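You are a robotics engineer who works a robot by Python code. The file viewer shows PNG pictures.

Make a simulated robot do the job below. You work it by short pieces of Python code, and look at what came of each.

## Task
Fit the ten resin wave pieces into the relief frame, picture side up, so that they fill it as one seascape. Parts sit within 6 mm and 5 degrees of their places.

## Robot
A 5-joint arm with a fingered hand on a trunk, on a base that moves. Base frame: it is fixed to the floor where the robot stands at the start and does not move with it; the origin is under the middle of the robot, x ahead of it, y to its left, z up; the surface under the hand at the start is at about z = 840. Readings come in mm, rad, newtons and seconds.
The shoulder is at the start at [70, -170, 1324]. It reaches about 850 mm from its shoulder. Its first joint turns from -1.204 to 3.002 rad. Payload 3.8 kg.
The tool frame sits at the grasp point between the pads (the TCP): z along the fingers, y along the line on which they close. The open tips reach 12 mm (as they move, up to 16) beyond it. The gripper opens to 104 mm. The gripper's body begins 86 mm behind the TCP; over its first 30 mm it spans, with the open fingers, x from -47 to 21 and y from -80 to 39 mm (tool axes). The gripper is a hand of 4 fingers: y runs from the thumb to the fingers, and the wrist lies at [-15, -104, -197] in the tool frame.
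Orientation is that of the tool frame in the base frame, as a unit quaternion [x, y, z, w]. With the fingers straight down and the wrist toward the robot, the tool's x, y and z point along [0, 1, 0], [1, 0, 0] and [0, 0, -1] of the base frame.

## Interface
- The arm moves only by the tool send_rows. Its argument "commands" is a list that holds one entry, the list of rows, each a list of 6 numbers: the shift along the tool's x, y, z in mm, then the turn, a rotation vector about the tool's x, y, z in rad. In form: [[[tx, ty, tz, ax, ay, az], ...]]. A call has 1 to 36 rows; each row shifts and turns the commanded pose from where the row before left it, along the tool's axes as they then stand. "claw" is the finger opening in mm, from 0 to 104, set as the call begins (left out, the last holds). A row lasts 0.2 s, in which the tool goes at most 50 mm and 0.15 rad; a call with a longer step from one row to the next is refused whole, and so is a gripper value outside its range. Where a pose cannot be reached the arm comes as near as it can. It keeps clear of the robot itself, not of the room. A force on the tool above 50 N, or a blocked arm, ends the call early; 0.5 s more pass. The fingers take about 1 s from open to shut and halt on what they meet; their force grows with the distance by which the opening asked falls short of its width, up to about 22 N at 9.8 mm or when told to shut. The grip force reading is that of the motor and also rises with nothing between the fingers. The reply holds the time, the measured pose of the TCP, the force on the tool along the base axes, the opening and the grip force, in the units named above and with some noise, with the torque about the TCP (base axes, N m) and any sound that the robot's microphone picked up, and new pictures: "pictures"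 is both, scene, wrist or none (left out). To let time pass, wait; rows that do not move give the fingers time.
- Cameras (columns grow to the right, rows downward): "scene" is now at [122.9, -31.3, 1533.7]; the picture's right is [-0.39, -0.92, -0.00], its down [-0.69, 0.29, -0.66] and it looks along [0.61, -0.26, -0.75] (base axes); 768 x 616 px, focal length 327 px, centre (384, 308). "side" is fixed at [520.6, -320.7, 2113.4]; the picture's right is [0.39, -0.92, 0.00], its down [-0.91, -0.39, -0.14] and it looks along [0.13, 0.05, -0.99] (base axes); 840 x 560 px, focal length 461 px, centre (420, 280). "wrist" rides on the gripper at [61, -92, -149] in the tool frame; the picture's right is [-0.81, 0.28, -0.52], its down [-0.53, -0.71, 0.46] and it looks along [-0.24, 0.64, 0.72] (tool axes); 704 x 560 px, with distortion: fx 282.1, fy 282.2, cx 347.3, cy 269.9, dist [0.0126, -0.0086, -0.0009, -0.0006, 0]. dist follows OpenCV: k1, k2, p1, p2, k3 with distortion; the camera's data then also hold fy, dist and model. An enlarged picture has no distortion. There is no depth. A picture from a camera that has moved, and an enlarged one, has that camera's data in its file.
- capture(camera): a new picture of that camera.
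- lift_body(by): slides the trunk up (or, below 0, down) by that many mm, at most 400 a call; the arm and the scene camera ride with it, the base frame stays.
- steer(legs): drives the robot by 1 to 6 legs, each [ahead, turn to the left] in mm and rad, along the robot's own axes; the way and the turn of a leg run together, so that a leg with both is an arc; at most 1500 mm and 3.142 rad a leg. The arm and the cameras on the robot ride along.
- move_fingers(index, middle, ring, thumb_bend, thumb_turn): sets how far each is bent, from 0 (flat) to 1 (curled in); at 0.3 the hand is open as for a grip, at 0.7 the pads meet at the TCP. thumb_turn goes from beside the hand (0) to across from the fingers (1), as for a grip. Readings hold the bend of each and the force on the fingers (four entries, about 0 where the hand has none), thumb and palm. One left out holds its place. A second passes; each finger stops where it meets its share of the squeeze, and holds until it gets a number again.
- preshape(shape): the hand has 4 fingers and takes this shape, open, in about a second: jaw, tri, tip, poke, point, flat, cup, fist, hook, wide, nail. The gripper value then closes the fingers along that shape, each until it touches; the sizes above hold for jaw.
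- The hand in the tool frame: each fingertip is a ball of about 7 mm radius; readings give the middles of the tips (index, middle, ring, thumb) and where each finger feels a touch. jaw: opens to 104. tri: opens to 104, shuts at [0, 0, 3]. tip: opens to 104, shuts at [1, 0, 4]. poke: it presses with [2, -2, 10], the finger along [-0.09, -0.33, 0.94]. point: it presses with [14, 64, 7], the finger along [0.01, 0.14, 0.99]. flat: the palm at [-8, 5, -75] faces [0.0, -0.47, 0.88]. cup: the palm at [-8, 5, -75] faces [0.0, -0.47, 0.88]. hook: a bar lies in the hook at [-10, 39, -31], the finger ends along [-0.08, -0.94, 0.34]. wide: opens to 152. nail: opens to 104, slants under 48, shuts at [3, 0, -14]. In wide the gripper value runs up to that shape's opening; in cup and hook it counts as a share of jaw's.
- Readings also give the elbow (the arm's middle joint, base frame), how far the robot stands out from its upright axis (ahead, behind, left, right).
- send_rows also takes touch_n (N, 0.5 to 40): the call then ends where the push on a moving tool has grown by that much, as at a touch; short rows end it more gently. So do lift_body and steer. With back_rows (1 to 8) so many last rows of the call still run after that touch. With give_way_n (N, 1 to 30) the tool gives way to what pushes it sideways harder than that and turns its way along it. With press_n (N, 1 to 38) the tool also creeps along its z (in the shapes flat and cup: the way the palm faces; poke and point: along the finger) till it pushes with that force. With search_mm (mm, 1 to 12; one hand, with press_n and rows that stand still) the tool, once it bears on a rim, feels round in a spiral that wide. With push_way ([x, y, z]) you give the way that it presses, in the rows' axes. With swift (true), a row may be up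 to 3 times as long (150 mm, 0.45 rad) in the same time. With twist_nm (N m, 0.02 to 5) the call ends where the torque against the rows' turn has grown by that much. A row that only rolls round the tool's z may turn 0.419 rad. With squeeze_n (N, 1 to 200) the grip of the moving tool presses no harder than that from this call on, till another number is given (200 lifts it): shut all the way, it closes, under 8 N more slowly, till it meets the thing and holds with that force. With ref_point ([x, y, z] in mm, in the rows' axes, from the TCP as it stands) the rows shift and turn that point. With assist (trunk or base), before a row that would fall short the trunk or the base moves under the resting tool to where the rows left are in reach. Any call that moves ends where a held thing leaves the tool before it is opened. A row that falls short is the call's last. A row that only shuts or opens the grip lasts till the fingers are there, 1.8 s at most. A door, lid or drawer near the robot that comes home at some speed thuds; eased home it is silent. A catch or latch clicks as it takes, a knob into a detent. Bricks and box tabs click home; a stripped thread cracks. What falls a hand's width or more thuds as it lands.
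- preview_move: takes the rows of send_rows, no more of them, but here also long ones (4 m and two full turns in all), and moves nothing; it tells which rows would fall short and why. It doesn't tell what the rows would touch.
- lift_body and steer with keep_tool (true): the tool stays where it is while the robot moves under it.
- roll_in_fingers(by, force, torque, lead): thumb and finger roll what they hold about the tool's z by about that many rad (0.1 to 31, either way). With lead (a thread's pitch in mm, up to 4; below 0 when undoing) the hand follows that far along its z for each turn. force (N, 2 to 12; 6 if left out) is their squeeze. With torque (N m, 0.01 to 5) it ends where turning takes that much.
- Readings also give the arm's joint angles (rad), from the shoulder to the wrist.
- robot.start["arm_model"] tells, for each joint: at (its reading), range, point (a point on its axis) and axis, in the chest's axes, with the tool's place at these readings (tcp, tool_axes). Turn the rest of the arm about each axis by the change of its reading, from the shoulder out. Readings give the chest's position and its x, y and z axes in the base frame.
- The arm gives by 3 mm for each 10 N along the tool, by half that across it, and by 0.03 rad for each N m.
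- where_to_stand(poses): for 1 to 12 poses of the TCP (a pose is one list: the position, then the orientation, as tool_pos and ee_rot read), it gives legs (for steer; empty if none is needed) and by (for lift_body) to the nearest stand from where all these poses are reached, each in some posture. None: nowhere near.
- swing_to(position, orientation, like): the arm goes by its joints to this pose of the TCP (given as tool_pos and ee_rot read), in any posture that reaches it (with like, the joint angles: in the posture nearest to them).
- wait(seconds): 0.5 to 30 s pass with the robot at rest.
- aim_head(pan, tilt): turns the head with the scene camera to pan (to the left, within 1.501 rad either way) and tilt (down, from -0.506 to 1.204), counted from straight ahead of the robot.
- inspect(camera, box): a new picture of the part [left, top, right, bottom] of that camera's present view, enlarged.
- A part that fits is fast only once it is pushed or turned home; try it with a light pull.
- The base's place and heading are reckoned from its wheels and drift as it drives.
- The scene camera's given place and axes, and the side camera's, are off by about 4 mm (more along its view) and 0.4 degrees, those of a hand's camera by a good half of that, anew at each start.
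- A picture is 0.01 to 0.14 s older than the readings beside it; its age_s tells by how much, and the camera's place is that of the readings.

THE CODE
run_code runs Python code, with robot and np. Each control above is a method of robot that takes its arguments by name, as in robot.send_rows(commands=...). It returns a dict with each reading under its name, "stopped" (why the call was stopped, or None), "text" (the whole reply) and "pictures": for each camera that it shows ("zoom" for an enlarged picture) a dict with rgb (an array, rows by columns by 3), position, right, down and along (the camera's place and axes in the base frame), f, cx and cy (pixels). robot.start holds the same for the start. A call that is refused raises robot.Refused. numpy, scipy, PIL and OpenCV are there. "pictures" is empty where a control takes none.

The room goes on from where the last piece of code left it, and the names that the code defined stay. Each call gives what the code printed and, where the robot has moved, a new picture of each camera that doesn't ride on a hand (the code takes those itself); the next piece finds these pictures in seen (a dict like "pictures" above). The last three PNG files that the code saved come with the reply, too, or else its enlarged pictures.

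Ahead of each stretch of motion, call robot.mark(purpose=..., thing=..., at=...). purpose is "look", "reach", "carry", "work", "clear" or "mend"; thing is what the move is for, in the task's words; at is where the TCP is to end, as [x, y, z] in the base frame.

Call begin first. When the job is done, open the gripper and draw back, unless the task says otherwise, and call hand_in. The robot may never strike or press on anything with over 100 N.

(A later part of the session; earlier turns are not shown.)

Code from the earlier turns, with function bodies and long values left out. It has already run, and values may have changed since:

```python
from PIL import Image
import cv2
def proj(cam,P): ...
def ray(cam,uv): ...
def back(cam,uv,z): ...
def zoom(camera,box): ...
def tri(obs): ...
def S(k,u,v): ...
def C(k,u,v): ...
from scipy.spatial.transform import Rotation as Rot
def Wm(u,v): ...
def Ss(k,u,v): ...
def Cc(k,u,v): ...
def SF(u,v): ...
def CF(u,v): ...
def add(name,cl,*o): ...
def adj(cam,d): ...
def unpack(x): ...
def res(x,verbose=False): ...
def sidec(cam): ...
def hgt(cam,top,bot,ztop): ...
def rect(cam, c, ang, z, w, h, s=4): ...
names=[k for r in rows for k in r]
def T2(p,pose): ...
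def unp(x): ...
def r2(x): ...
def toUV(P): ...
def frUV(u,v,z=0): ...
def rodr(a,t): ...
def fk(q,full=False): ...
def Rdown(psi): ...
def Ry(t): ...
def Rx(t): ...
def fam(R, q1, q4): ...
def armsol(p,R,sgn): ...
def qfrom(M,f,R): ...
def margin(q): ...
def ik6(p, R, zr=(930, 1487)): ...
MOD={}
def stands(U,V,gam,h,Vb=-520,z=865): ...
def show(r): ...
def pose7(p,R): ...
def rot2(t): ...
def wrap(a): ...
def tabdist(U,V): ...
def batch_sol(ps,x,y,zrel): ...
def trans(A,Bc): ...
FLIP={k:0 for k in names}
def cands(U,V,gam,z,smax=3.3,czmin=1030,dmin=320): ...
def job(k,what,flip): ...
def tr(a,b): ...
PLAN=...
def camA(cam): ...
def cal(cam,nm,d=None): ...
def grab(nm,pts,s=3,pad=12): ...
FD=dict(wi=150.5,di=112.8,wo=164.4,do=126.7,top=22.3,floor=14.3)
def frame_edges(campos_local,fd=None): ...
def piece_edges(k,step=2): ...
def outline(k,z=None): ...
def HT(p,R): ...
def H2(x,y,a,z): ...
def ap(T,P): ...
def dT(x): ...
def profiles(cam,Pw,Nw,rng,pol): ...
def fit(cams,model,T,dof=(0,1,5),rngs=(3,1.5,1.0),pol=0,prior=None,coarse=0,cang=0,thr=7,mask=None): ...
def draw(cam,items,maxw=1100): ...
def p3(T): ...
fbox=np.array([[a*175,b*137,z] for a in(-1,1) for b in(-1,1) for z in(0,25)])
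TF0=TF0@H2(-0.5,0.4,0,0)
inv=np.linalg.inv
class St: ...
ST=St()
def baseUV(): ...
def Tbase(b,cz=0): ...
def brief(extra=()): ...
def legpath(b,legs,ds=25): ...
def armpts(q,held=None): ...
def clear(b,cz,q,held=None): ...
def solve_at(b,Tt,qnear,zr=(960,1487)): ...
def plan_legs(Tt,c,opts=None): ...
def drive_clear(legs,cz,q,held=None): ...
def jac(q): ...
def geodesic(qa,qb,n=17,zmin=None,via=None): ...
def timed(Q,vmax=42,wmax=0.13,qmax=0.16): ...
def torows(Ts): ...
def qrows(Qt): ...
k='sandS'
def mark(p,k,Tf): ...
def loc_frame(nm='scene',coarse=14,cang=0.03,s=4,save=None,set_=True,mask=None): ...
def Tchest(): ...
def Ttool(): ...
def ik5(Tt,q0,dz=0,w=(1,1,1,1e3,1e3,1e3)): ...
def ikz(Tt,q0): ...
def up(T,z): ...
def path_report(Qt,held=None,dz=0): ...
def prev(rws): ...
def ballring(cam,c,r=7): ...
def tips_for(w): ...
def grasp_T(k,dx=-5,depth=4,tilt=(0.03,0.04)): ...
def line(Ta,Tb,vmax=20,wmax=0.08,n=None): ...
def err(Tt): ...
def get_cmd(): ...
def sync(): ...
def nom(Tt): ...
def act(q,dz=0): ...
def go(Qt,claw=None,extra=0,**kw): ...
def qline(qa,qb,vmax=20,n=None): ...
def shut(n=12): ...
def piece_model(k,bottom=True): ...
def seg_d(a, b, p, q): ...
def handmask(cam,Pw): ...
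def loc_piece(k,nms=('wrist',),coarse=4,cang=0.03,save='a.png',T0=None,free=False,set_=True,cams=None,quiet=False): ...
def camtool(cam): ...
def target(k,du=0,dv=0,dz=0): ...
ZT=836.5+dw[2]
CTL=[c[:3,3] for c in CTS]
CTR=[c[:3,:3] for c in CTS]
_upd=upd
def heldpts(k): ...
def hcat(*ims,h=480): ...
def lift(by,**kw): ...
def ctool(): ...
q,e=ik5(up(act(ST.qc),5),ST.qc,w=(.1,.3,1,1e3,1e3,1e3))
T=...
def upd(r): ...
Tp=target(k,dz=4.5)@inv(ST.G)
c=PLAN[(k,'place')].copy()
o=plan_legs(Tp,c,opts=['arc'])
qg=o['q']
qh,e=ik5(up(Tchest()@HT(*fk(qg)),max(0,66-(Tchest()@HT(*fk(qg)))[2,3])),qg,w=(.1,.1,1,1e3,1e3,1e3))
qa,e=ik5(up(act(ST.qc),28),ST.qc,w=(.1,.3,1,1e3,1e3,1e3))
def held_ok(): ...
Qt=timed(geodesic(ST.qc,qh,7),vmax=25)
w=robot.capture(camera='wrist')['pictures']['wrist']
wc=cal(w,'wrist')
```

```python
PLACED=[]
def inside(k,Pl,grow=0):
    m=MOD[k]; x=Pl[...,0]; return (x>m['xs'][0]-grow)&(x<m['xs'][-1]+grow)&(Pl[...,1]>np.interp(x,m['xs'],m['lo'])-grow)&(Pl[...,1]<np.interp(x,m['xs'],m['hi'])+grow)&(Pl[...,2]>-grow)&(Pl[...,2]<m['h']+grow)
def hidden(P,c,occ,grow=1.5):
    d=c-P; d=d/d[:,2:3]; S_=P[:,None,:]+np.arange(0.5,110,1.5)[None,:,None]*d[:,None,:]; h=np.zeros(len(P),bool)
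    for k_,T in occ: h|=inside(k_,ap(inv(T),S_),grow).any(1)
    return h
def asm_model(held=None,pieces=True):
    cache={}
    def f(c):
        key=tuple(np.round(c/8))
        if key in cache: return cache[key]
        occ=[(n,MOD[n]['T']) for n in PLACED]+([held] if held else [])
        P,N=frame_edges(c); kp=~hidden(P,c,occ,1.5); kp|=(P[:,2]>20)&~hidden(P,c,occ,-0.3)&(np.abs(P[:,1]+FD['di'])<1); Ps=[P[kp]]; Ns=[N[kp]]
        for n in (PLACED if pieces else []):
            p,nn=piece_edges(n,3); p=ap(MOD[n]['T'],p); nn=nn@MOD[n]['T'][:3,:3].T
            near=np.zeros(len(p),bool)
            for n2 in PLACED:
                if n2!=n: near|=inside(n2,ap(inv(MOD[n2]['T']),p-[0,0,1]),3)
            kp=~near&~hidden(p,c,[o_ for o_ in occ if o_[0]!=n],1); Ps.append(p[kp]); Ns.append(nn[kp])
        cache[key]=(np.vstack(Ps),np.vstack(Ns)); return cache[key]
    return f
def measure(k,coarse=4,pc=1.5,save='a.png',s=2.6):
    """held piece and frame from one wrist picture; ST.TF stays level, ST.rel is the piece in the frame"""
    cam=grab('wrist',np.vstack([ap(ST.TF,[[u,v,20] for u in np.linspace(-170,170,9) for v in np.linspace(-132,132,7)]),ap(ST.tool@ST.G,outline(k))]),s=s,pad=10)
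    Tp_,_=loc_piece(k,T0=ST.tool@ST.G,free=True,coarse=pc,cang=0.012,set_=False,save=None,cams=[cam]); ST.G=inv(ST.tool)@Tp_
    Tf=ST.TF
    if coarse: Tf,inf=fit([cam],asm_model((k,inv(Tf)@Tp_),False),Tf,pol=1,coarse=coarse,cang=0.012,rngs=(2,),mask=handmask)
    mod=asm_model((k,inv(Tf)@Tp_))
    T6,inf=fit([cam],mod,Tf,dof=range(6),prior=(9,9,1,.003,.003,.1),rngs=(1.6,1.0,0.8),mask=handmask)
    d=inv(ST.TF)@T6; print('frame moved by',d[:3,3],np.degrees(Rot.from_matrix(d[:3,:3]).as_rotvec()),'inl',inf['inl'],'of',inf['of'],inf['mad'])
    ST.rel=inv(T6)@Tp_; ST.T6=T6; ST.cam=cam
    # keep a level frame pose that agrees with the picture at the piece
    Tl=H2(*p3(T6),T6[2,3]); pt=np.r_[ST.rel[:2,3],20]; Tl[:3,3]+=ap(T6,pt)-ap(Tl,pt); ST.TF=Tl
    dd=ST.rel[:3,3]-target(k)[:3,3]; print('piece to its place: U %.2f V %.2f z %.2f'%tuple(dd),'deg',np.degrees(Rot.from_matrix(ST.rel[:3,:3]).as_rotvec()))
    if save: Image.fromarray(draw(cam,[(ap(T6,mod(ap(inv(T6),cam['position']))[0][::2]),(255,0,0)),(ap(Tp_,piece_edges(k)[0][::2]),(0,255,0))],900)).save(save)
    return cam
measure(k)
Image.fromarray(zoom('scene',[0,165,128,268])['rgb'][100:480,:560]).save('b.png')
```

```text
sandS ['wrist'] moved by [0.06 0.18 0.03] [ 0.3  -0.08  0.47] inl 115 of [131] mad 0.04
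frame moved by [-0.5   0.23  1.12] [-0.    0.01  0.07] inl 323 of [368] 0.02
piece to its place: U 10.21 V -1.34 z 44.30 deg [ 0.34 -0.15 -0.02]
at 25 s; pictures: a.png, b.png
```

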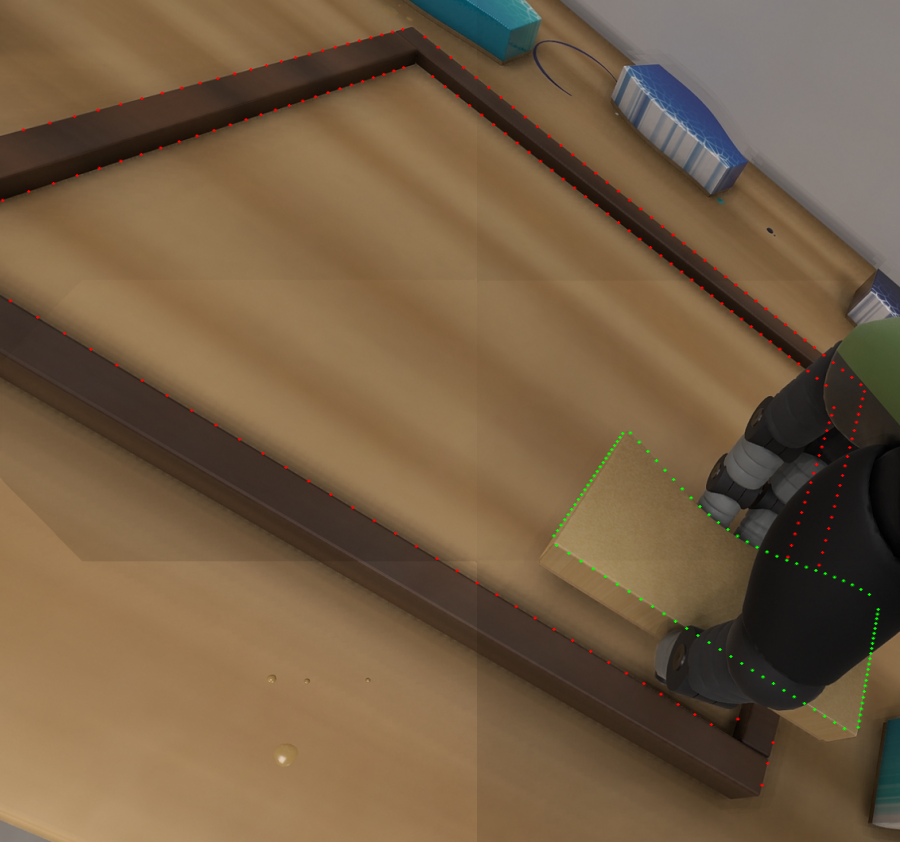

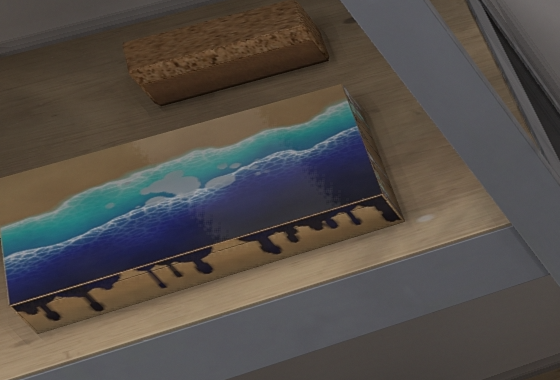

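```python
def aim(k,du,dv,dz,rot=(0,0,0)):
    """tool pose that puts the held piece there, from the last picture"""
    Tg=target(k,du,dv,dz); Tg=Tg@dT(np.r_[0,0,0,rot]); Trel_tool=ST.rel@inv(ST.G); Tg=Tg@inv(ST.G); T=Ttool()
    return HT(T[:3,3]+Tg[:3,3]-Trel_tool[:3,3],Tg[:3,:3]@Trel_tool[:3,:3].T@T[:3,:3])
sync(); Tp=aim(k,-0.3,0.5,11); q,dz=ikz(nom(Tp),ST.qc); print(q,dz)
go(qline(ST.qc,q,vmax=10)); lift(dz,touch_n=5)
measure(k,coarse=0,save=None)
```

```text
[ 0.34  0.69  1.13 -1.5   1.52] -43.79301341709908
t 25.9 stop None | tool UVz [ 85.4 -90.3  82.1] yaw 3.51 z-dir [-0.89  0.12] | base [ 666. -544.] 104.4 cz 1382.6 q [ 0.34  0.69  1.14 -1.5   1.52] | F [0.4, 0.0, -1.5] w 31.3 11.8
   + touch [[6.5, 17.3, 4.1], [-10.5, 15.7, 3.9], [-29.2, 18.8, 0.0], [0.4, -23.1, 3.2]]
   + joints allow a turn about the tool's z of [0.0, 0.0]
t 29.1 stop None | tool UVz [ 84.7 -91.2  39.7] yaw 3.54 z-dir [-0.93 -0.07] | base [ 666. -544.] 104.4 cz 1341.7 q [ 0.34  0.69  1.13 -1.5   1.52] | F [0.3, 0.9, -1.4] w 31.3 11.6
   + touch [[6.7, 17.2, 3.9], [-11.1, 15.6, 4.2], [-28.8, 19.1, 0.6], [-0.8, -23.4, 3.1]]
sandS ['wrist'] moved by [-0.01 -0.04  0.04] [ 0.16  0.04 -0.05] inl 137 of [132] mad 0.04
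frame moved by [-0.97 -0.89  0.69] [0.11 0.03 0.03] inl 217 of [377] 0.02
piece to its place: U -1.69 V -0.74 z 12.20 deg [-0.09 -0.05  0.05]
at 29 s; pictures: scene, side, 209_zoom.png, 210_zoom.png, 211_zoom.png
```

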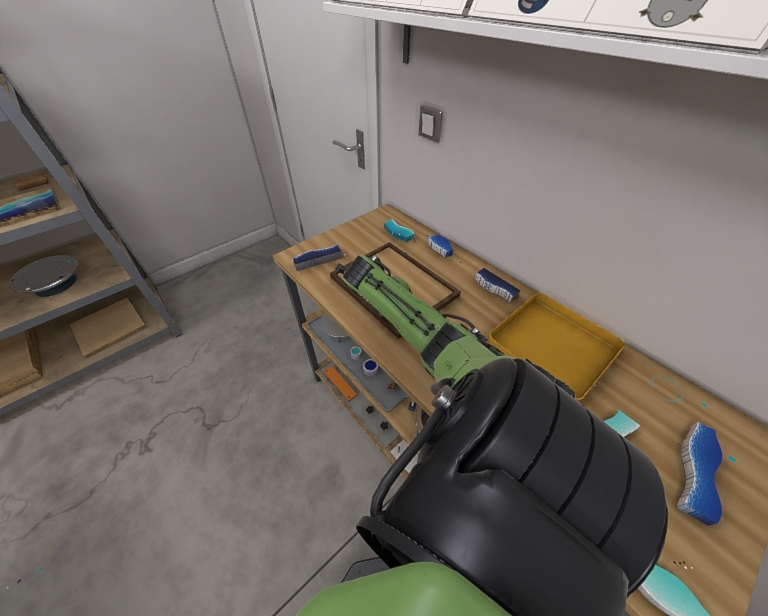

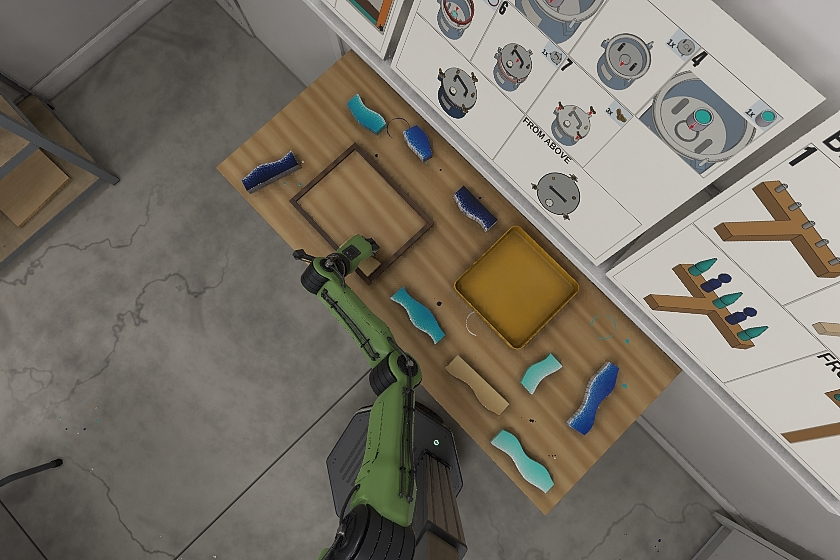

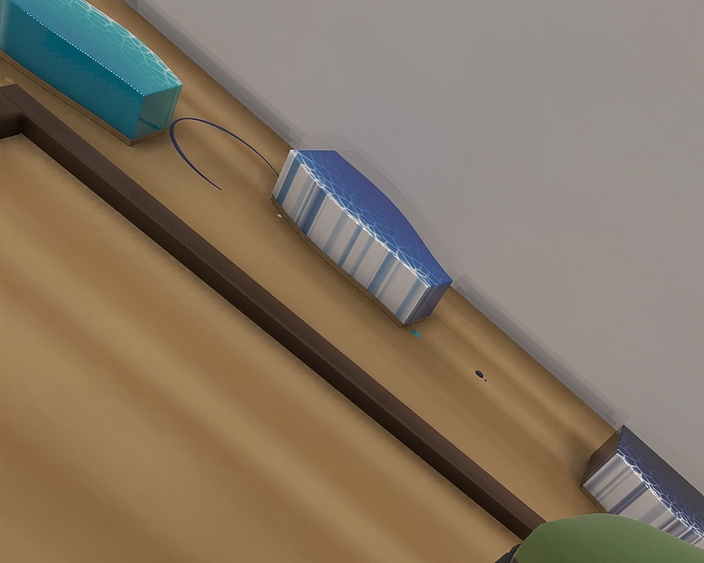

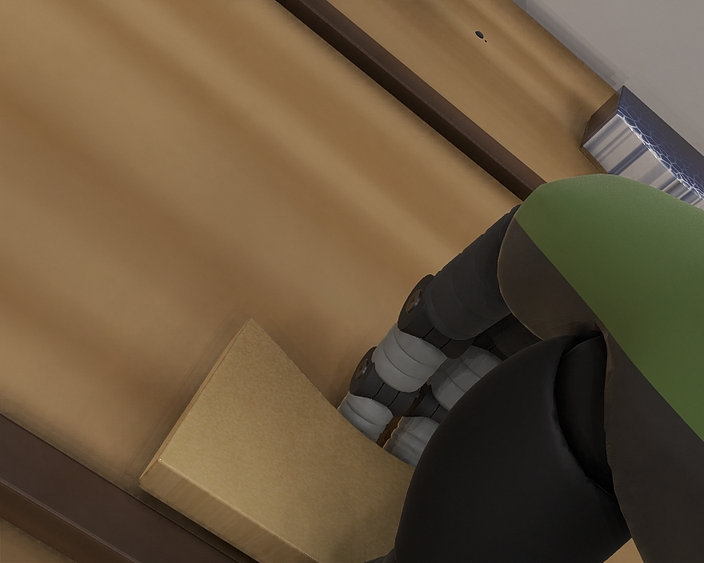

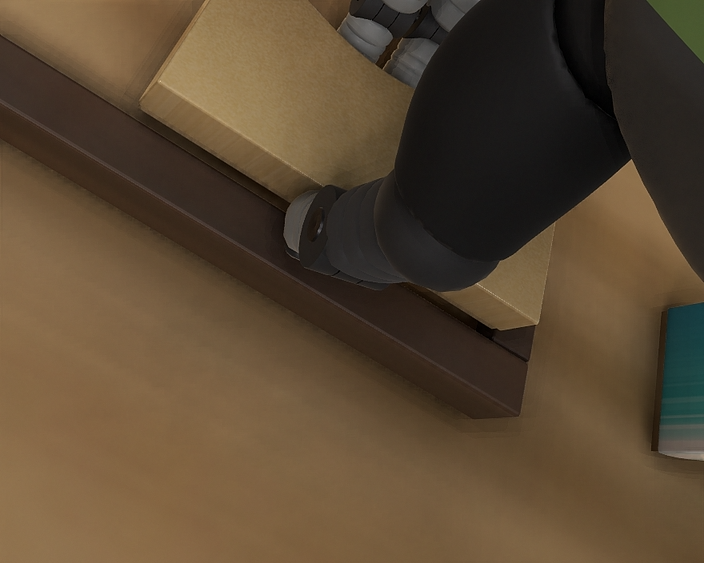

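```python
def nudge(k,du,dv,dz,first=0.35,touch=4,rot=(0,0,0)):
    sync(); Tp=aim(k,du,dv,dz,rot); w=(1,1,1,150,150,250); q,e=ik5(nom(Tp),ST.qc,w=w); print('  left over',e[:3],np.degrees(e[3:]))
    drop=Ttool()[2,3]-Tp[2,3]
    if drop>3:
        q1,_=ik5(up(nom(Tp),drop*(1-first)),ST.qc,w=w); Qt=np.vstack([ST.qc,q1,qline(q1,q,vmax=5)[1:]])
    else: Qt=qline(ST.qc,q,vmax=4)
    go(Qt,touch_n=touch)
nudge(k,-0.3,0.4,4.8); print(ST.r['finger forces'])
cam=measure(k,coarse=0,save=None)
def near_view(cam,k,T,name='a.png',w=800,pad=25):
    uv=proj(cam,ap(T,np.vstack([outline(k),outline(k,0)]))); lo=np.clip(uv.min(0)-pad*2,0,None).astype(int); hi=(uv.max(0)+pad*2).astype(int); im=cam['rgb'][lo[1]:hi[1],lo[0]:hi[0]]
    im=(255*(im/255.)**.8).astype(np.uint8); s=min(1,w/im.shape[1]); Image.fromarray(cv2.resize(im,None,fx=s,fy=s,interpolation=cv2.INTER_AREA)).save(name)
near_view(cam,k,ST.tool@ST.G)
```

```text
left over [0.18 0.09 0.1 ] [-0.25  0.08  0.02]
t 30.5 stop stopped in row 3: the force on the tool changed by as much as was asked; the commanded pose now lies on the row's line, as far along as the tool got | tool UVz [ 86.8 -89.8  33.8] yaw 3.49 z-dir [-1.08 -0.29] | base [ 667. -544.] 104.3 cz 1341.6 q [ 0.34  0.69  1.11 -1.48  1.52] | F [0.1, 0.1, 1.7] w 31.2 12.1
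   + touch [[6.3, 17.6, 3.7], [-11.1, 16.4, 4.2], [-29.5, 18.3, 0.3], [0.7, -23.3, 4.9]]
   + joints allow a turn about the tool's z of [0.0, 0.0]
   + stopped in row 3 the force on the tool changed by as much as was asked; the commanded pose now lies on the row's line, as far along as the tool got
[7.8, 3.7, 1.3, 0.0, 15.5, 0.0]
sandS ['wrist'] moved by [0.02 0.03 0.19] [-0.11  0.22  0.66] inl 131 of [131] mad 0.04
frame moved by [ 0.84 -0.17  0.01] [ 0.01  0.08 -0.06] inl 299 of [377] 0.02
piece to its place: U -1.26 V 0.00 z 7.09 deg [-0.33  0.26  0.75]
at 31 s; pictures: scene, side, a.png
```

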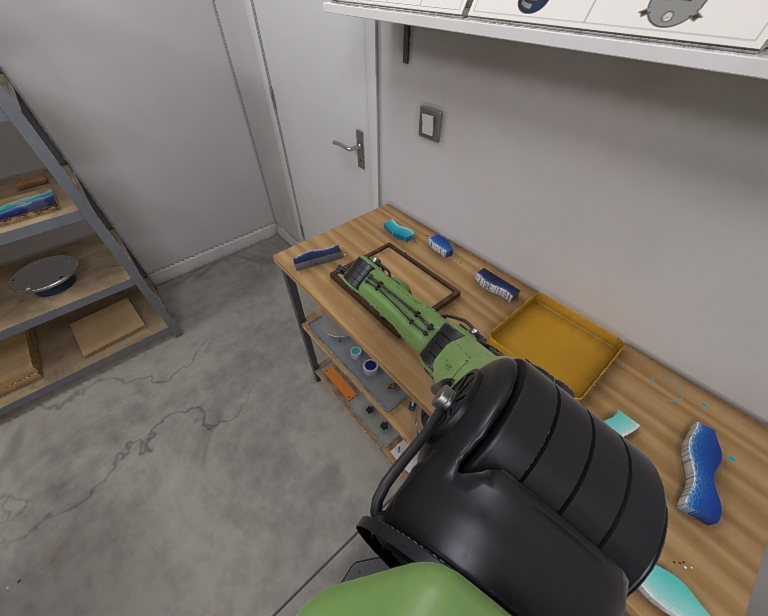

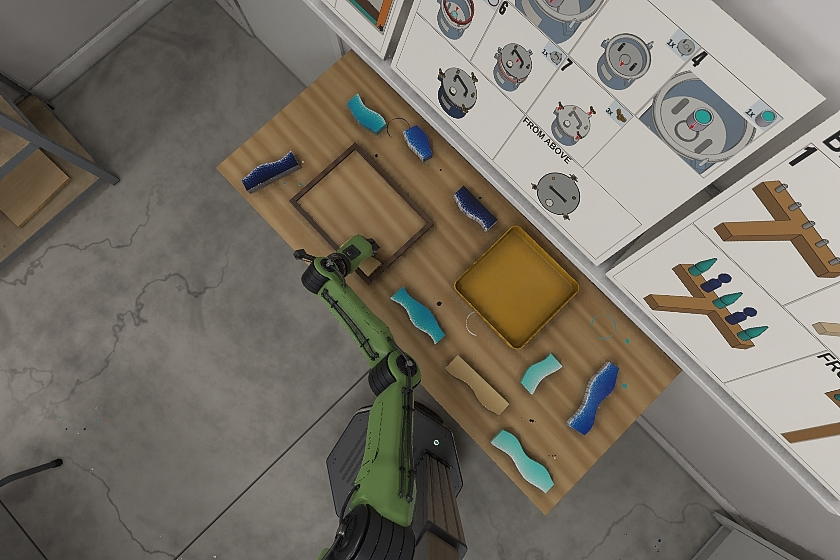

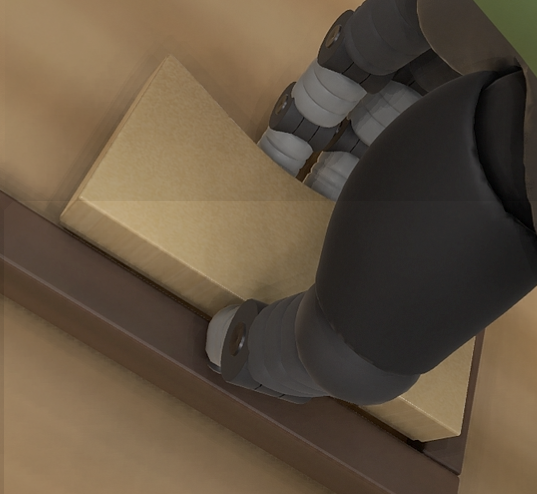

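```python
nudge(k,-0.3,0.35,7.6); print(ST.r['finger forces'],ST.r['fingertips'])
cam=measure(k,coarse=0,save=None); near_view(cam,k,ST.tool@ST.G)
```

```text
left over [0.27 0.13 0.14] [-0.36  0.12  0.03]
t 31.2 stop None | tool UVz [ 86.8 -89.6  34.2] yaw 2.76 z-dir [-0.85 -0.24] | base [ 666. -543.] 104.4 cz 1341.6 q [ 0.34  0.69  1.12 -1.49  1.53] | F [0.9, 1.9, -0.2] w 31.2 11.6
   + touch [[6.9, 16.1, 3.4], [-11.2, 16.1, 4.4], [-29.6, 19.0, 0.5], [-0.4, -23.0, 2.6]]
   + joints allow a turn about the tool's z of [0.0, 0.0]
[7.7, 3.9, 1.6, 0.1, 12.3, 0.0] [[6.0, 20.7, 3.5], [-11.1, 21.2, 4.6], [-27.6, 25.0, 0.3], [-0.1, -27.8, 3.2]]
sandS ['wrist'] moved by [-0.41 -0.2  -0.08] [-0.1   0.26 -0.36] inl 133 of [131] mad 0.05
frame moved by [-0.45 -0.43 -0.2 ] [-0.03 -0.11 -0.12] inl 308 of [384] 0.02
piece to its place: U -0.17 V 0.28 z 7.31 deg [-0.36  0.49 -0.28]
at 31 s; pictures: scene, side, a.png
```

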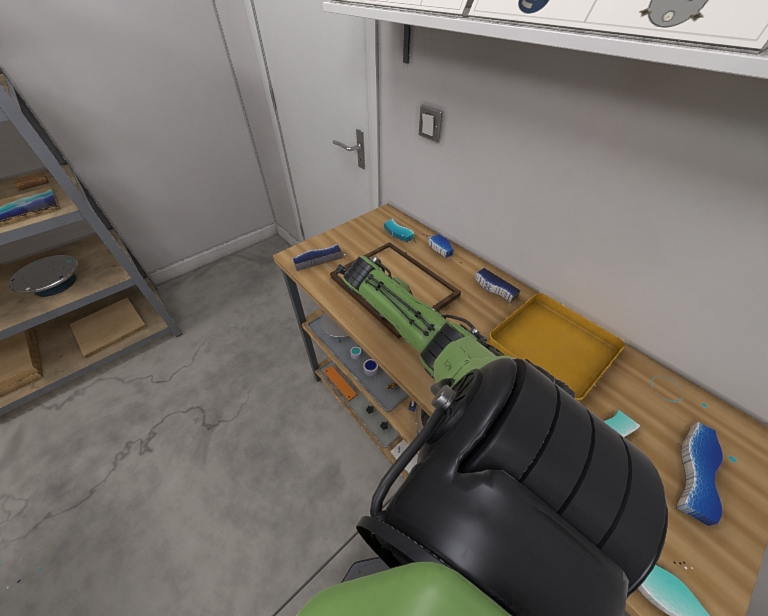

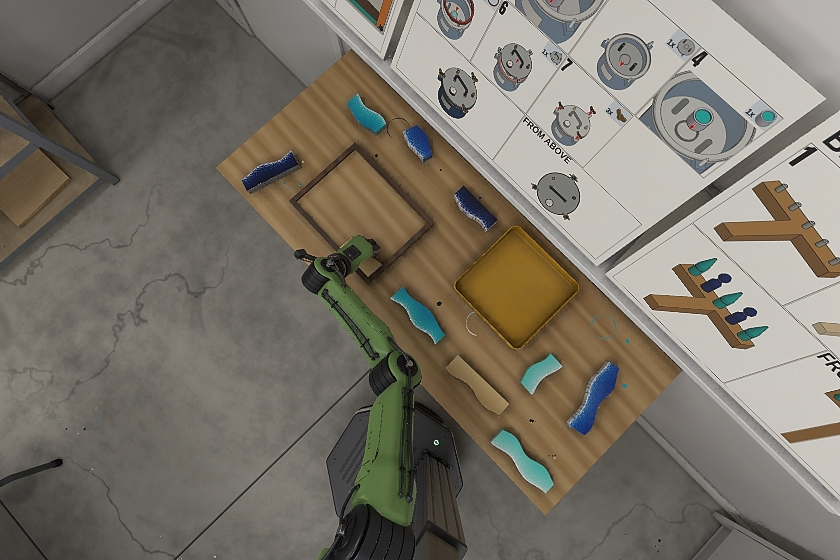

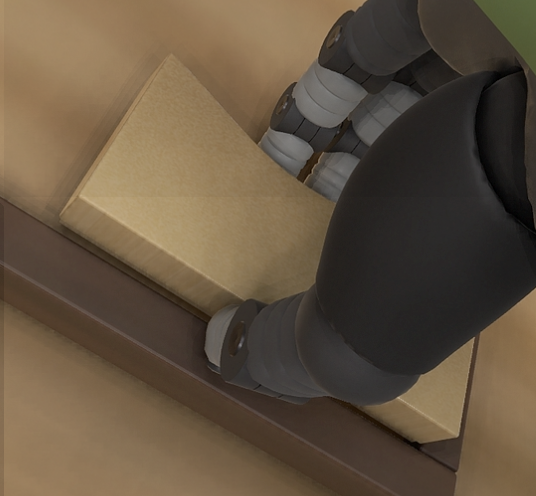

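```python
def check(k,save='a.png',cam=None):
    """where the released piece lies in the frame"""
    cam=cam or grab('wrist',np.vstack([ap(ST.TF,[[u,v,20] for u in np.linspace(-170,170,9) for v in np.linspace(-132,132,7)])]),s=2.6,pad=10)
    PL=list(PLACED); PLACED[:]=[n for n in PL if n!=k]
    mod=asm_model((k,target(k))); T6,inf=fit([cam],mod,ST.TF,dof=range(6),prior=(9,9,1,.003,.003,.1),rngs=(2.5,1.5,1.0,0.8),mask=handmask); PLACED[:]=PL
    d=inv(ST.TF)@T6; print('frame moved by',d[:3,3],'inl',inf['inl'],inf['of'])
    P,N=piece_edges(k); kp=~hidden(ap(target(k),P),ap(inv(T6),cam['position']),[(n,MOD[n]['T']) for n in PL if n!=k],0.3); pm=(P[kp],N[kp])
    T,inf=fit([cam],pm,T6@target(k),coarse=3,cang=0.024,rngs=(1.0,),mask=handmask); i0=inf['inl']
    Tf,inf=fit([cam],pm,T,dof=range(6),prior=(5,5,2,.03,.03,.1),rngs=(1.0,0.8,0.6),mask=handmask)
    for nm,t,n in(('flat',T,i0),('free',Tf,inf['inl'])):
        rel=inv(T6)@t; print(k,nm,'off its place',rel[:3,3]-target(k)[:3,3],np.degrees(Rot.from_matrix(rel[:3,:3]).as_rotvec()),'inl',n,inf['of'])
    MOD[k]['T']=inv(T6)@T
    if k not in PLACED: PLACED.append(k)
    if save: near_view(cam,k,T,save,pad=40)
mark('clear',k,Ttool())
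upd(robot.send_rows(commands=[[[0]*6]],claw=52)); brief(['fingertips','finger forces'])
check(k)
```

```text
t 32.5 stop None | tool UVz [ 89.5 -86.6  34.2] yaw 2.83 z-dir [-0.78 -0.08] | base [ 668. -541.] 104.5 cz 1341.7 q [ 0.34  0.69  1.12 -1.49  1.53] | F [-1.4, 0.7, 0.4] w 52.7 0.1
    fingertips [[6.9, 32.8, 3.5], [-10.9, 33.4, 4.1], [-27.7, 34.1, 0.1], [-0.2, -36.5, 3.5]]
    finger forces [0.0, 0.0, 0.1, 0.1, 0.0, 0.0]
   + mean force [0.42, 0.89, -0.16]
   + joints allow a turn about the tool's z of [0.0, 0.0]
frame moved by [0.18 1.68 0.13] inl 308 [386]
sandS flat off its place [-0.03  1.93  0.  ] [-0.   0.  -0.2] inl 106 [125]
sandS free off its place [-0.21  1.54  0.67] [-0.04  0.42  0.  ] inl 112 [125]
at 33 s; pictures: scene, side, a.png
```

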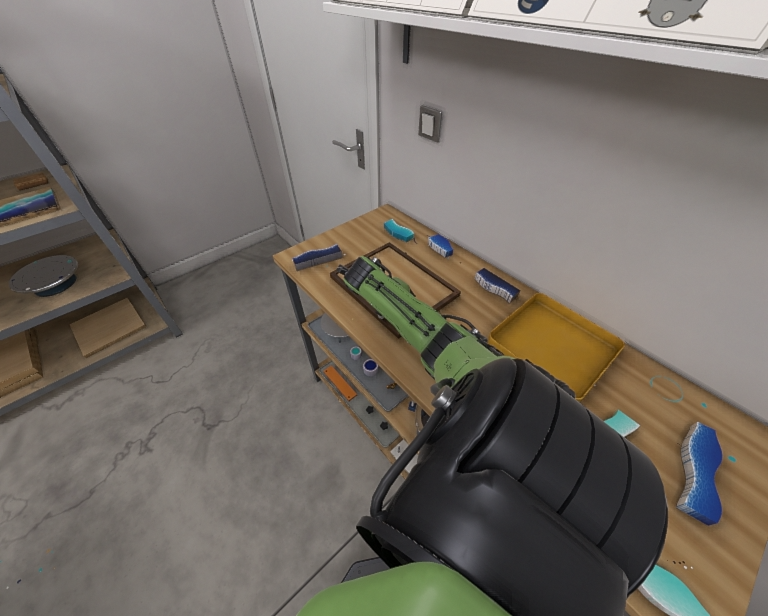

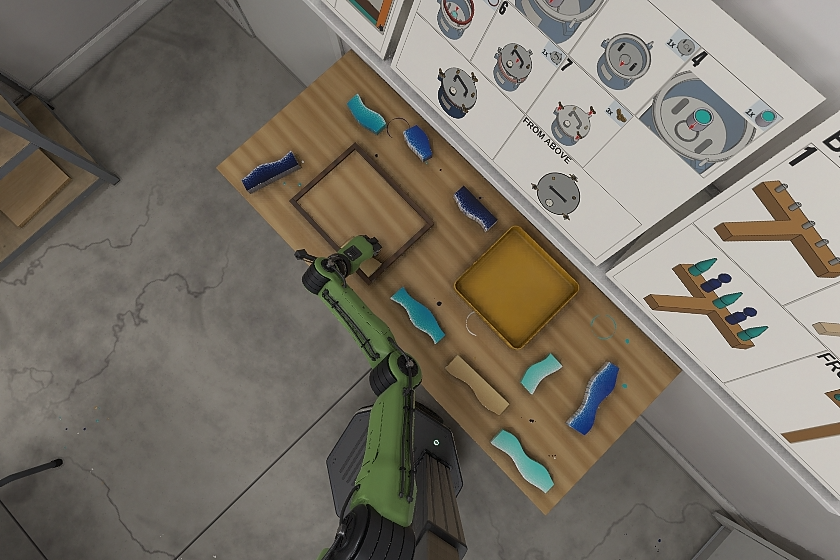

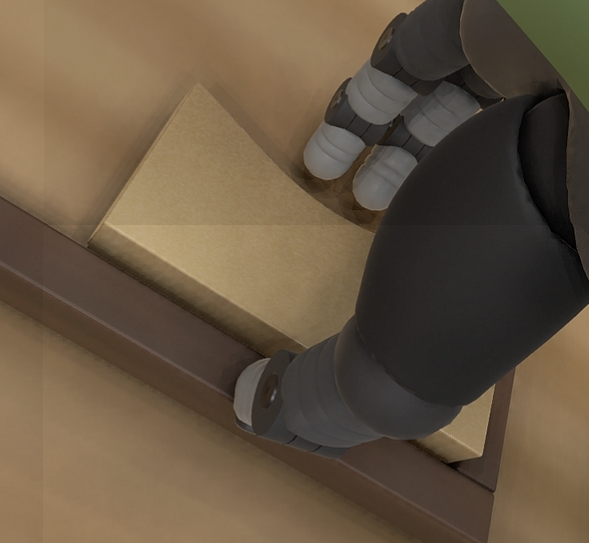

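```python
def best_dx(k):
    m=MOD[k]; fl=FLIP[k]; sg=-1 if fl else 1; th,fi=('lo','hi') if not fl else ('hi','lo'); out=[]
    f=lambda c,x:np.interp(x,m['xs'],m[c]); g=lambda c,x:np.interp(x,m['xs'],np.gradient(m[c],m['xs']))
    for dx in range(-18,15):
        x=dx*sg; xf=x-sg*np.array([6,-11,-27.]); y=f(fi,xf)*sg
        out.append(((g(th,x)/.25)**2+(g(fi,xf[0])/.25)**2*.6+(g(fi,xf[1])/.25)**2*.4+((dx+2)/11)**2*m['area']*m['h']/150e3+(max(0,y[2]-y[0])/6)**2+(np.ptp(y[:2])/6)**2,dx,abs(y[0]*sg-f(th,x))))
    return min(out)
DX={n:best_dx(n) for n in names}; print({n:(round(v[0],1),v[1],round(v[2])) for n,v in DX.items()})
def grasp_T(k,dx=None,depth=4,tilt=(0.012,0.02)):
    dx=DX[k][1] if dx is None else dx
    m=MOD[k]; fl=FLIP[k]; sg=-1 if fl else 1; x=dx*sg; f=lambda c,x:np.interp(x,m['xs'],m[c])
    th,fi=('lo','hi') if not fl else ('hi','lo'); a=f(th,x); b=sg*max(sg*f(fi,x-sg*o)-e for o,e in((6,0),(-11,0),(-27,1.5)))
    R=Rdown(np.pi/2+np.pi*fl)@Rot.from_rotvec([tilt[0],tilt[1],0]).as_matrix(); tp=tips_for(abs(b-a))@R.T
    return HT([x,(a+b)/2,m['h']-depth-tp[3,2]],R)
def openw(k):
    m=MOD[k]; sg=-1 if FLIP[k] else 1; G=grasp_T(k); xs=G[0,3]+np.linspace(-35,35,15)
    return float(round(2*max(np.abs(np.interp(xs,m['xs'],m[c])-G[1,3]).max() for c in('lo','hi'))+16))
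k='sandL'; Tt=MOD[k]['T']@grasp_T(k); print(openw(k)); o=plan_legs(Tt,PLAN[(k,'pick')],opts=['arc','arc+turn','turn+arc'])
sync(); qa,e=ik5(up(act(ST.qc),35),ST.qc,w=(.3,1,1,100,100,100)); print(e)
Qg=geodesic(qa,o['q'],17,zmin=fk(qa)[0][2]+15); Qt=timed(np.vstack([np.linspace(ST.qc,qa,3)[:-1],Qg])); path_report(Qt); print(Qt[::4]); print([act(q)[:3,3].round() for q in Qt[::4]])
print(prev(torows([ST.cmd]+[ST.chest@HT(*fk(q)) for q in Qt[1:]]))); print(drive_clear(o['legs'],ST.chest[2,3],o['q']))
Image.fromarray(np.zeros((8,8,3),np.uint8)).save('a.png')
```

```text
{'sandL': (np.float64(1.2), 3, 41), 'sandS': (np.float64(1.0), -11, 38), 'aquaS': (np.float64(0.8), -8, 44), 'aquaL': (np.float64(2.6), -8, 37), 'tealL': (np.float64(0.8), 4, 55), 'tealS': (np.float64(3.9), -15, 43), 'blueS': (np.float64(0.8), -5, 55), 'blueL': (np.float64(2.4), 3, 39), 'navyL': (np.float64(1.4), 3, 48), 'navyS': (np.float64(0.6), -7, 49)}
73.0
turn+arc cost 4.8 [[0.0, -0.1847], [-371.1, -0.0158]] [1039. -519.] 93.0 cz 1113 [-0.97  2.24  1.15  1.28  0.88] dmin 325
arc+turn cost 6.1 [[-304.9, -0.6617], [0.0, 0.2815]] [ 967. -564.] 82.7 cz 1106 [-0.98  2.33  1.2   1.3   0.79] dmin 326
arc cost 7.1 [[-250.3, -0.48]] [ 916. -538.] 77.0 cz 1132 [-0.95  2.4   1.44  1.11  0.76] dmin 324
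[-4.76 -0.2  -0.19  0.02 -0.01 -0.01]
rows 31 wall 322.0 shelf 79.0 tilt 4.3 margin 0.16 low [19, 29, 53, 64, 70, 70, 69, 69, 69, 69, 69, 69, 69, 69, 69, 69, 69, 69, 69, 69, 72, 78, 86, 96, 109, 124, 141, 160, 181, 203, 220, 228]
[[ 0.33  0.69  1.12 -1.49  1.53]
 [ 0.22  0.7   1.5  -1.72  1.5 ]
 [-0.22  0.71  2.1  -1.71  1.46]
 [-0.66  0.98  2.34 -1.31  1.5 ]
 [-0.87  1.36  2.29 -0.84  1.53]
 [-0.92  1.69  2.05 -0.29  1.46]
 [-0.92  1.93  1.73  0.33  1.28]
 [-0.94  2.14  1.37  0.96  1.03]]
[array([ 90., -87.,  34.]), array([ 105., -139.,   84.]), array([ 206., -233.,   84.]), array([ 273., -264.,   84.]), array([ 266., -287.,   84.]), array([ 224., -290.,   87.]), array([ 176., -274.,  124.]), array([ 137., -241.,  196.])]
every row is in reach
[268. 228.  58. 325.]
at 33 s; pictures: scene, side, a.png
```

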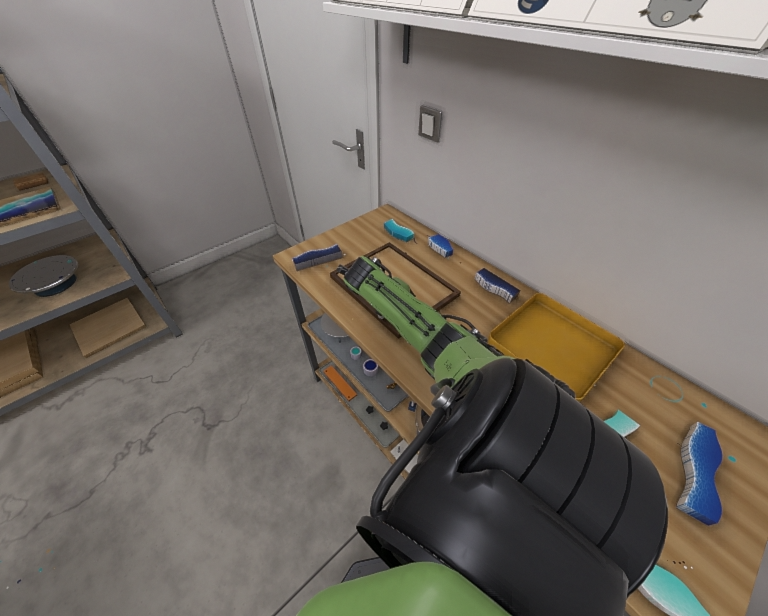

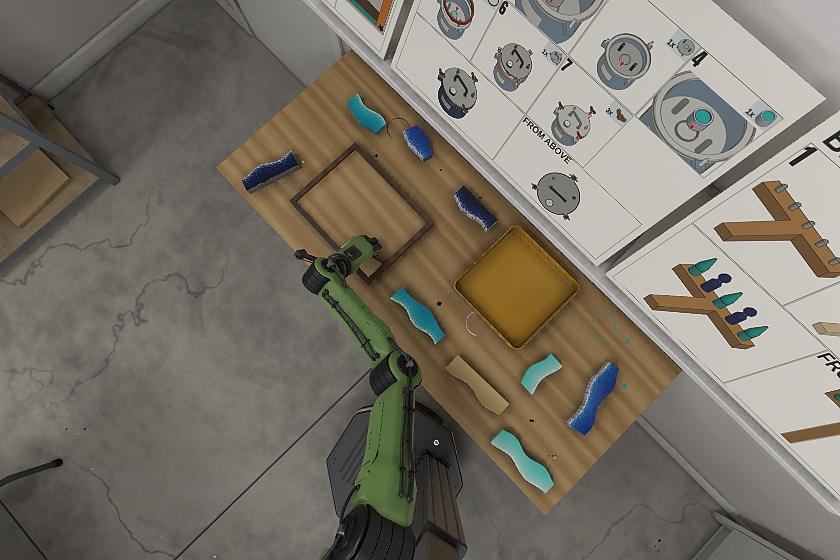

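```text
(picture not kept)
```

```python
def tiny(): Image.fromarray(np.zeros((8,8,3),np.uint8)).save('a.png')
mark('reach',k,Tt)
go(Qt,claw=openw(k)); print('q error',ST.q-o['q'])
assert not ST.r['stopped'] and np.abs(ST.q-o['q']).max()<0.05
o=plan_legs(Tt,PLAN[(k,'pick')],opts=['turn+arc'])
upd(robot.steer(legs=o['legs'])); brief()
def reloc(k,coarse=16,cang=0.03,nm='scene',save='a.png'):
    """a piece of known pose corrects the odometry"""
    T,cams=loc_piece(k,nms=(nm,),coarse=coarse,cang=cang,set_=False,save=save); ST.TF=T@inv(MOD[k]['T']); return cams
```

```text
t 39.1 stop None | tool UVz [ 117.8 -224.   242.8] yaw -165.84 z-dir [0.62 0.98] | base [ 668. -541.] 104.5 cz 1343.3 q [-0.97  2.24  1.16  1.26  0.88] | F [-0.8, -0.3, -0.6] w 75.4 0.1
   + joints allow a turn about the tool's z of [0.0, -0.349]
q error [ 0.   -0.    0.01 -0.01  0.  ]
turn+arc cost 4.8 [[0.0, -0.1847], [-371.1, -0.0158]] [1039. -519.] 93.0 cz 1113 [-0.97  2.24  1.15  1.28  0.88] dmin 325
t 42.5 stop None | tool UVz [ 559.6 -102.8  243.8] yaw -177.21 z-dir [1.23 0.46] | base [1037. -528.] 93.0 cz 1339.0 q [-0.96  2.24  1.15  1.28  0.89] | F [0.0, 0.1, 0.6] w 75.4 0.1
at 43 s; pictures: scene, side
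```

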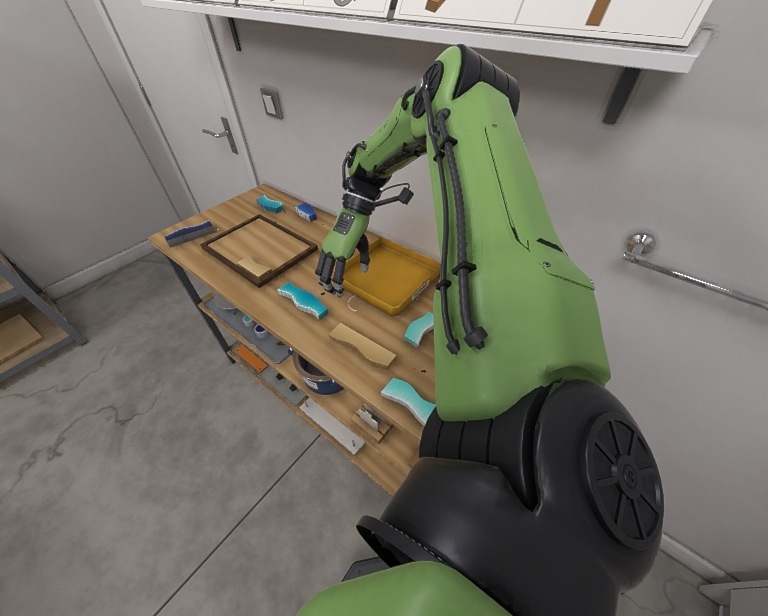

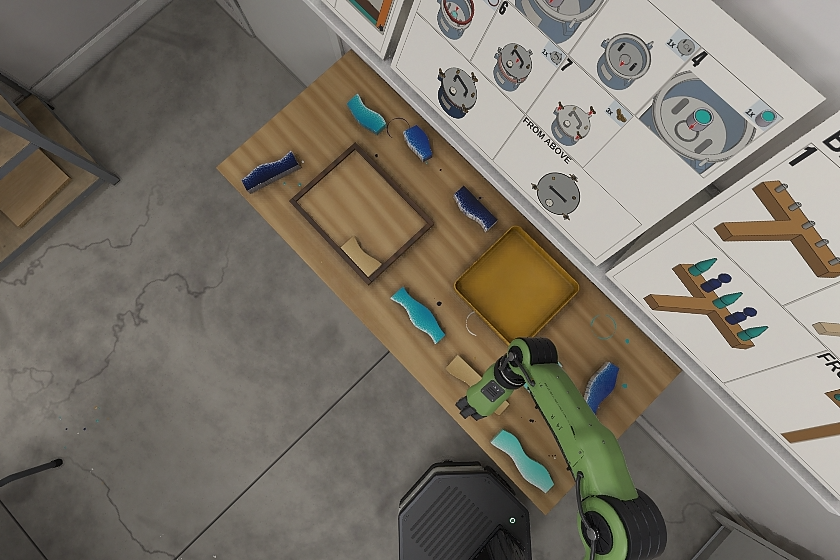

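```python
def side_check(save='b.png',ks=None):
    cam=grab('side',ap(TF0,fbox),s=6,pad=4); Tf,inf=fit([cam],asm_model(None,False),TF0,pol=1,coarse=3,cang=0.006); d=p3(inv(TF0)@Tf); print('side: frame',d[:2],'%.2f'%np.degrees(d[2]),inf['inl'],inf['of'])
    for n in (ks or PLACED):
        T,inf=fit([cam],piece_edges(n),Tf@MOD[n]['T'],coarse=2,cang=0.012,rngs=(1.0,0.8)); rel=inv(Tf)@T; print('  ',n,rel[:2,3]-target(n)[:2,3],'%.2f'%np.degrees(p3(rel)[2]),'inl',inf['inl'],inf['of'],'| held',MOD[n]['T'][:2,3]-target(n)[:2,3])
    if save: Image.fromarray(rect(cam,Tf[:2,3],p3(Tf)[2],ZT+33,340,264,2.4)).save(save)
side_check()
TFo=ST.TF.copy(); reloc(k,save=None); print(baseUV())
tw=ap(ST.tool,ST.r['fingertips']); cam=grab('scene',tw,s=6,pad=14); Image.fromarray(cv2.resize(draw(cam,[(ballring(cam,c),(255,0,0)) for c in tw]),None,fx=1.6,fy=1.6)).save('a.png')
sync(); print(ikz(nom(Tt),ST.qc))
```

```text
side: frame [-0.12 -0.73] -0.04 329 [487]
   sandS [1.08 2.03] -0.15 inl 199 [200] | held [-0.03  1.93]
sandL ['scene'] moved by [-2.6   0.96  0.  ] [ 0.    0.   -0.14] inl 262 of [265] mad 0.05
[1035.26 -525.68    1.63]
(array([-0.99,  2.23,  1.15,  1.26,  0.86]), np.float64(-214.18335874795778))
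at 43 s; pictures: scene, side, b.png, a.png
```

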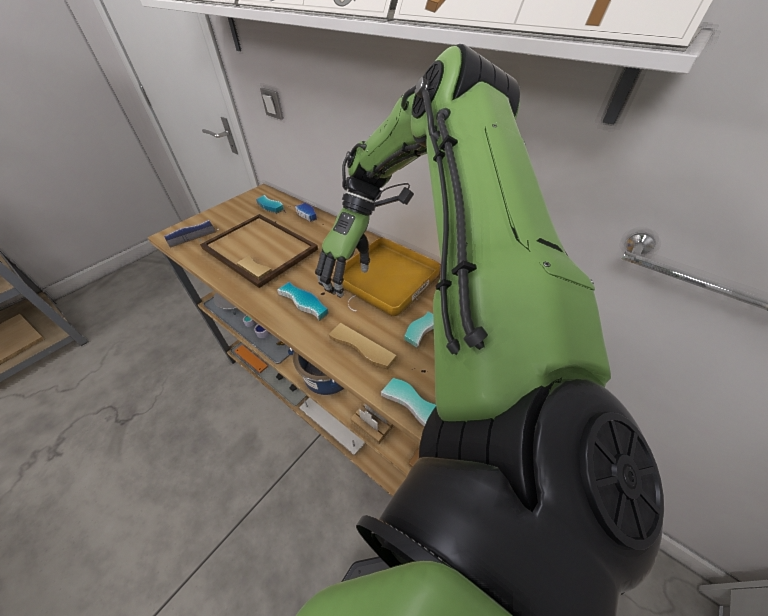

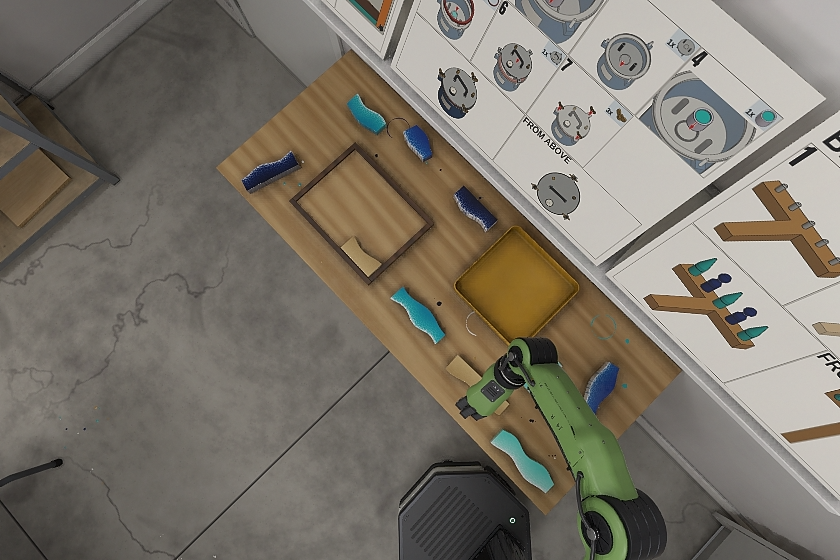

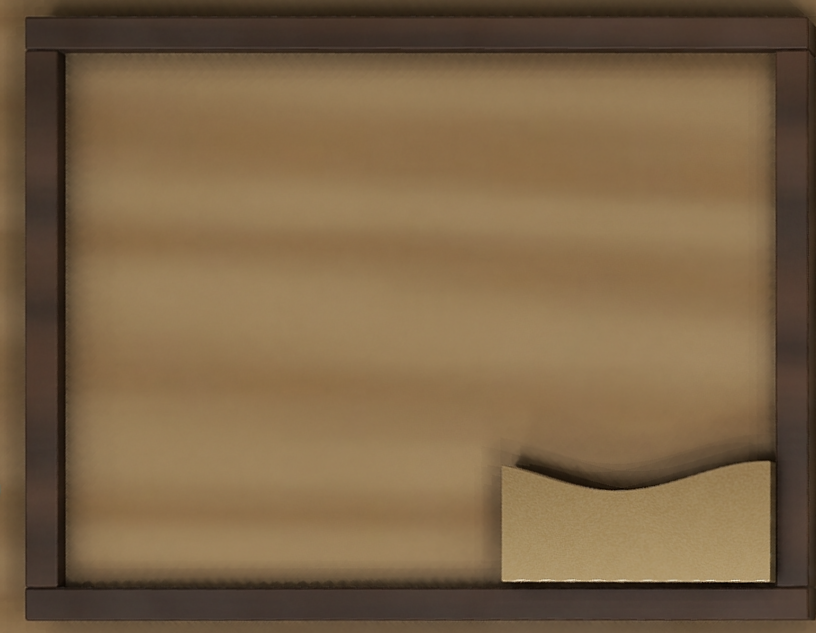

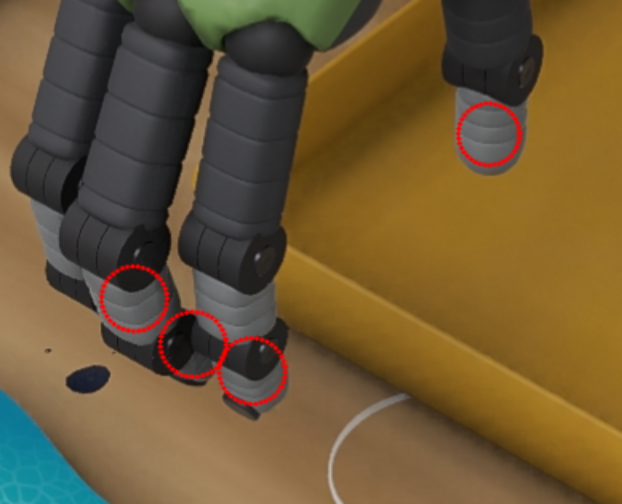

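```python
def final_pick(k,depth=4,tilt=(0.012,0.02),sq=12):
    Tk=MOD[k]['T'].copy(); cams=reloc(k,coarse=5,cang=0.018,nm='wrist',save=None)
    T,_=loc_piece(k,cams=cams,free=True,coarse=0,set_=False,save=None); T0=ST.TF@Tk
    Tl=H2(*p3(T),T0[2,3]); Tl[2,3]=ap(T,[0,0,0])[2] if abs(T[2,3]-T0[2,3])<2.5 else T0[2,3]
    if abs(T[2,3]-T0[2,3])<2.5: ST.TF=Tl@inv(Tk)
    sync(); Tt=Tk@grasp_T(k,depth=depth,tilt=tilt); q,e=ik5(nom(Tt),ST.qc,w=(.15,.15,1,60,60,60)); A=inv(Tk)@act(q)
    Tt=up(Tt,MOD[k]['h']-ap(A,tips_for(DX[k][2]))[3,2]-depth); 
    d=Tk[:3,:3].T; q,e=ik5(nom(Tt),q,w=(1,1,1,60,60,60)); A=inv(Tk)@act(q)
    print('  left over',e[:3],np.degrees(e[3:]),'tip depths',MOD[k]['h']-ap(A,tips_for(DX[k][2]))[:,2]); assert np.abs(e[3:]).max()<0.03
    drop=Ttool()[2,3]-Tt[2,3]; q1,_=ik5(up(nom(Tt),min(drop*.6,16)),q,w=(1,1,1,60,60,60))
    go(np.vstack([qline(ST.qc,q1,vmax=25),qline(q1,q,n=2)[1:]]) if drop>12 else qline(ST.qc,q)); err(Tt)
    print('  tip depths now',MOD[k]['h']-ap(inv(Tk)@Ttool(),ST.r['fingertips'])[:,2],ST.r['finger forces'])
def grip(k,sq=12):
    upd(robot.send_rows(commands=[[[0]*6]*3],claw=0,squeeze_n=sq)); brief(['fingertips','finger forces'])
    T,cams=loc_piece(k,coarse=5,cang=0.08,save=None); T,_=loc_piece(k,cams=cams,free=True,coarse=0,set_=False); ST.G=inv(ST.tool)@T
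    print('  touch in piece',[None if t is None else ap(inv(ST.G),t).round(1).tolist() for t in ST.r['touch']])
lift(-206)
final_pick(k); tiny()
```

```text
t 45.4 stop None | tool UVz [ 556.9 -102.8   37.5] yaw -177.10 z-dir [1.19 0.72] | base [1035. -526.] 93.1 cz 1134.7 q [-0.97  2.24  1.15  1.28  0.89] | F [0.4, 0.9, 0.4] w 75.4 0.0
sandL ['wrist'] moved by [ 1.61 -2.16  0.  ] [0.   0.   0.17] inl 132 of [223] mad 0.05
sandL ['wrist'] moved by [-1.05  2.17 -4.33] [ 1.29 -0.44 -0.2 ] inl 159 of [219] mad 0.05
  left over [ 0.35 -0.07  0.17] [ 1.36  0.58 -0.06] tip depths [7.06 7.05 3.33 3.43]
t 46.7 stop None | tool UVz [561.  -94.1  15.8] yaw -177.29 z-dir [0.34 2.17] | base [1036. -529.] 93.0 cz 1133.7 q [-1.01  2.23  1.15  1.23  0.85] | F [-0.7, -0.4, -0.5] w 75.4 0.1
   + joints allow a turn about the tool's z of [0.0, -0.175]
   error to aim (U,V,z) [-1.46  1.62  0.22] deg [ 1.43  0.78 -0.2 ]
  tip depths now [7.07 7.61 3.52 2.58] [0.0, 0.0, 0.1, 0.0, 0.1, 0.0]
at 47 s; pictures: scene, side, a.png
```

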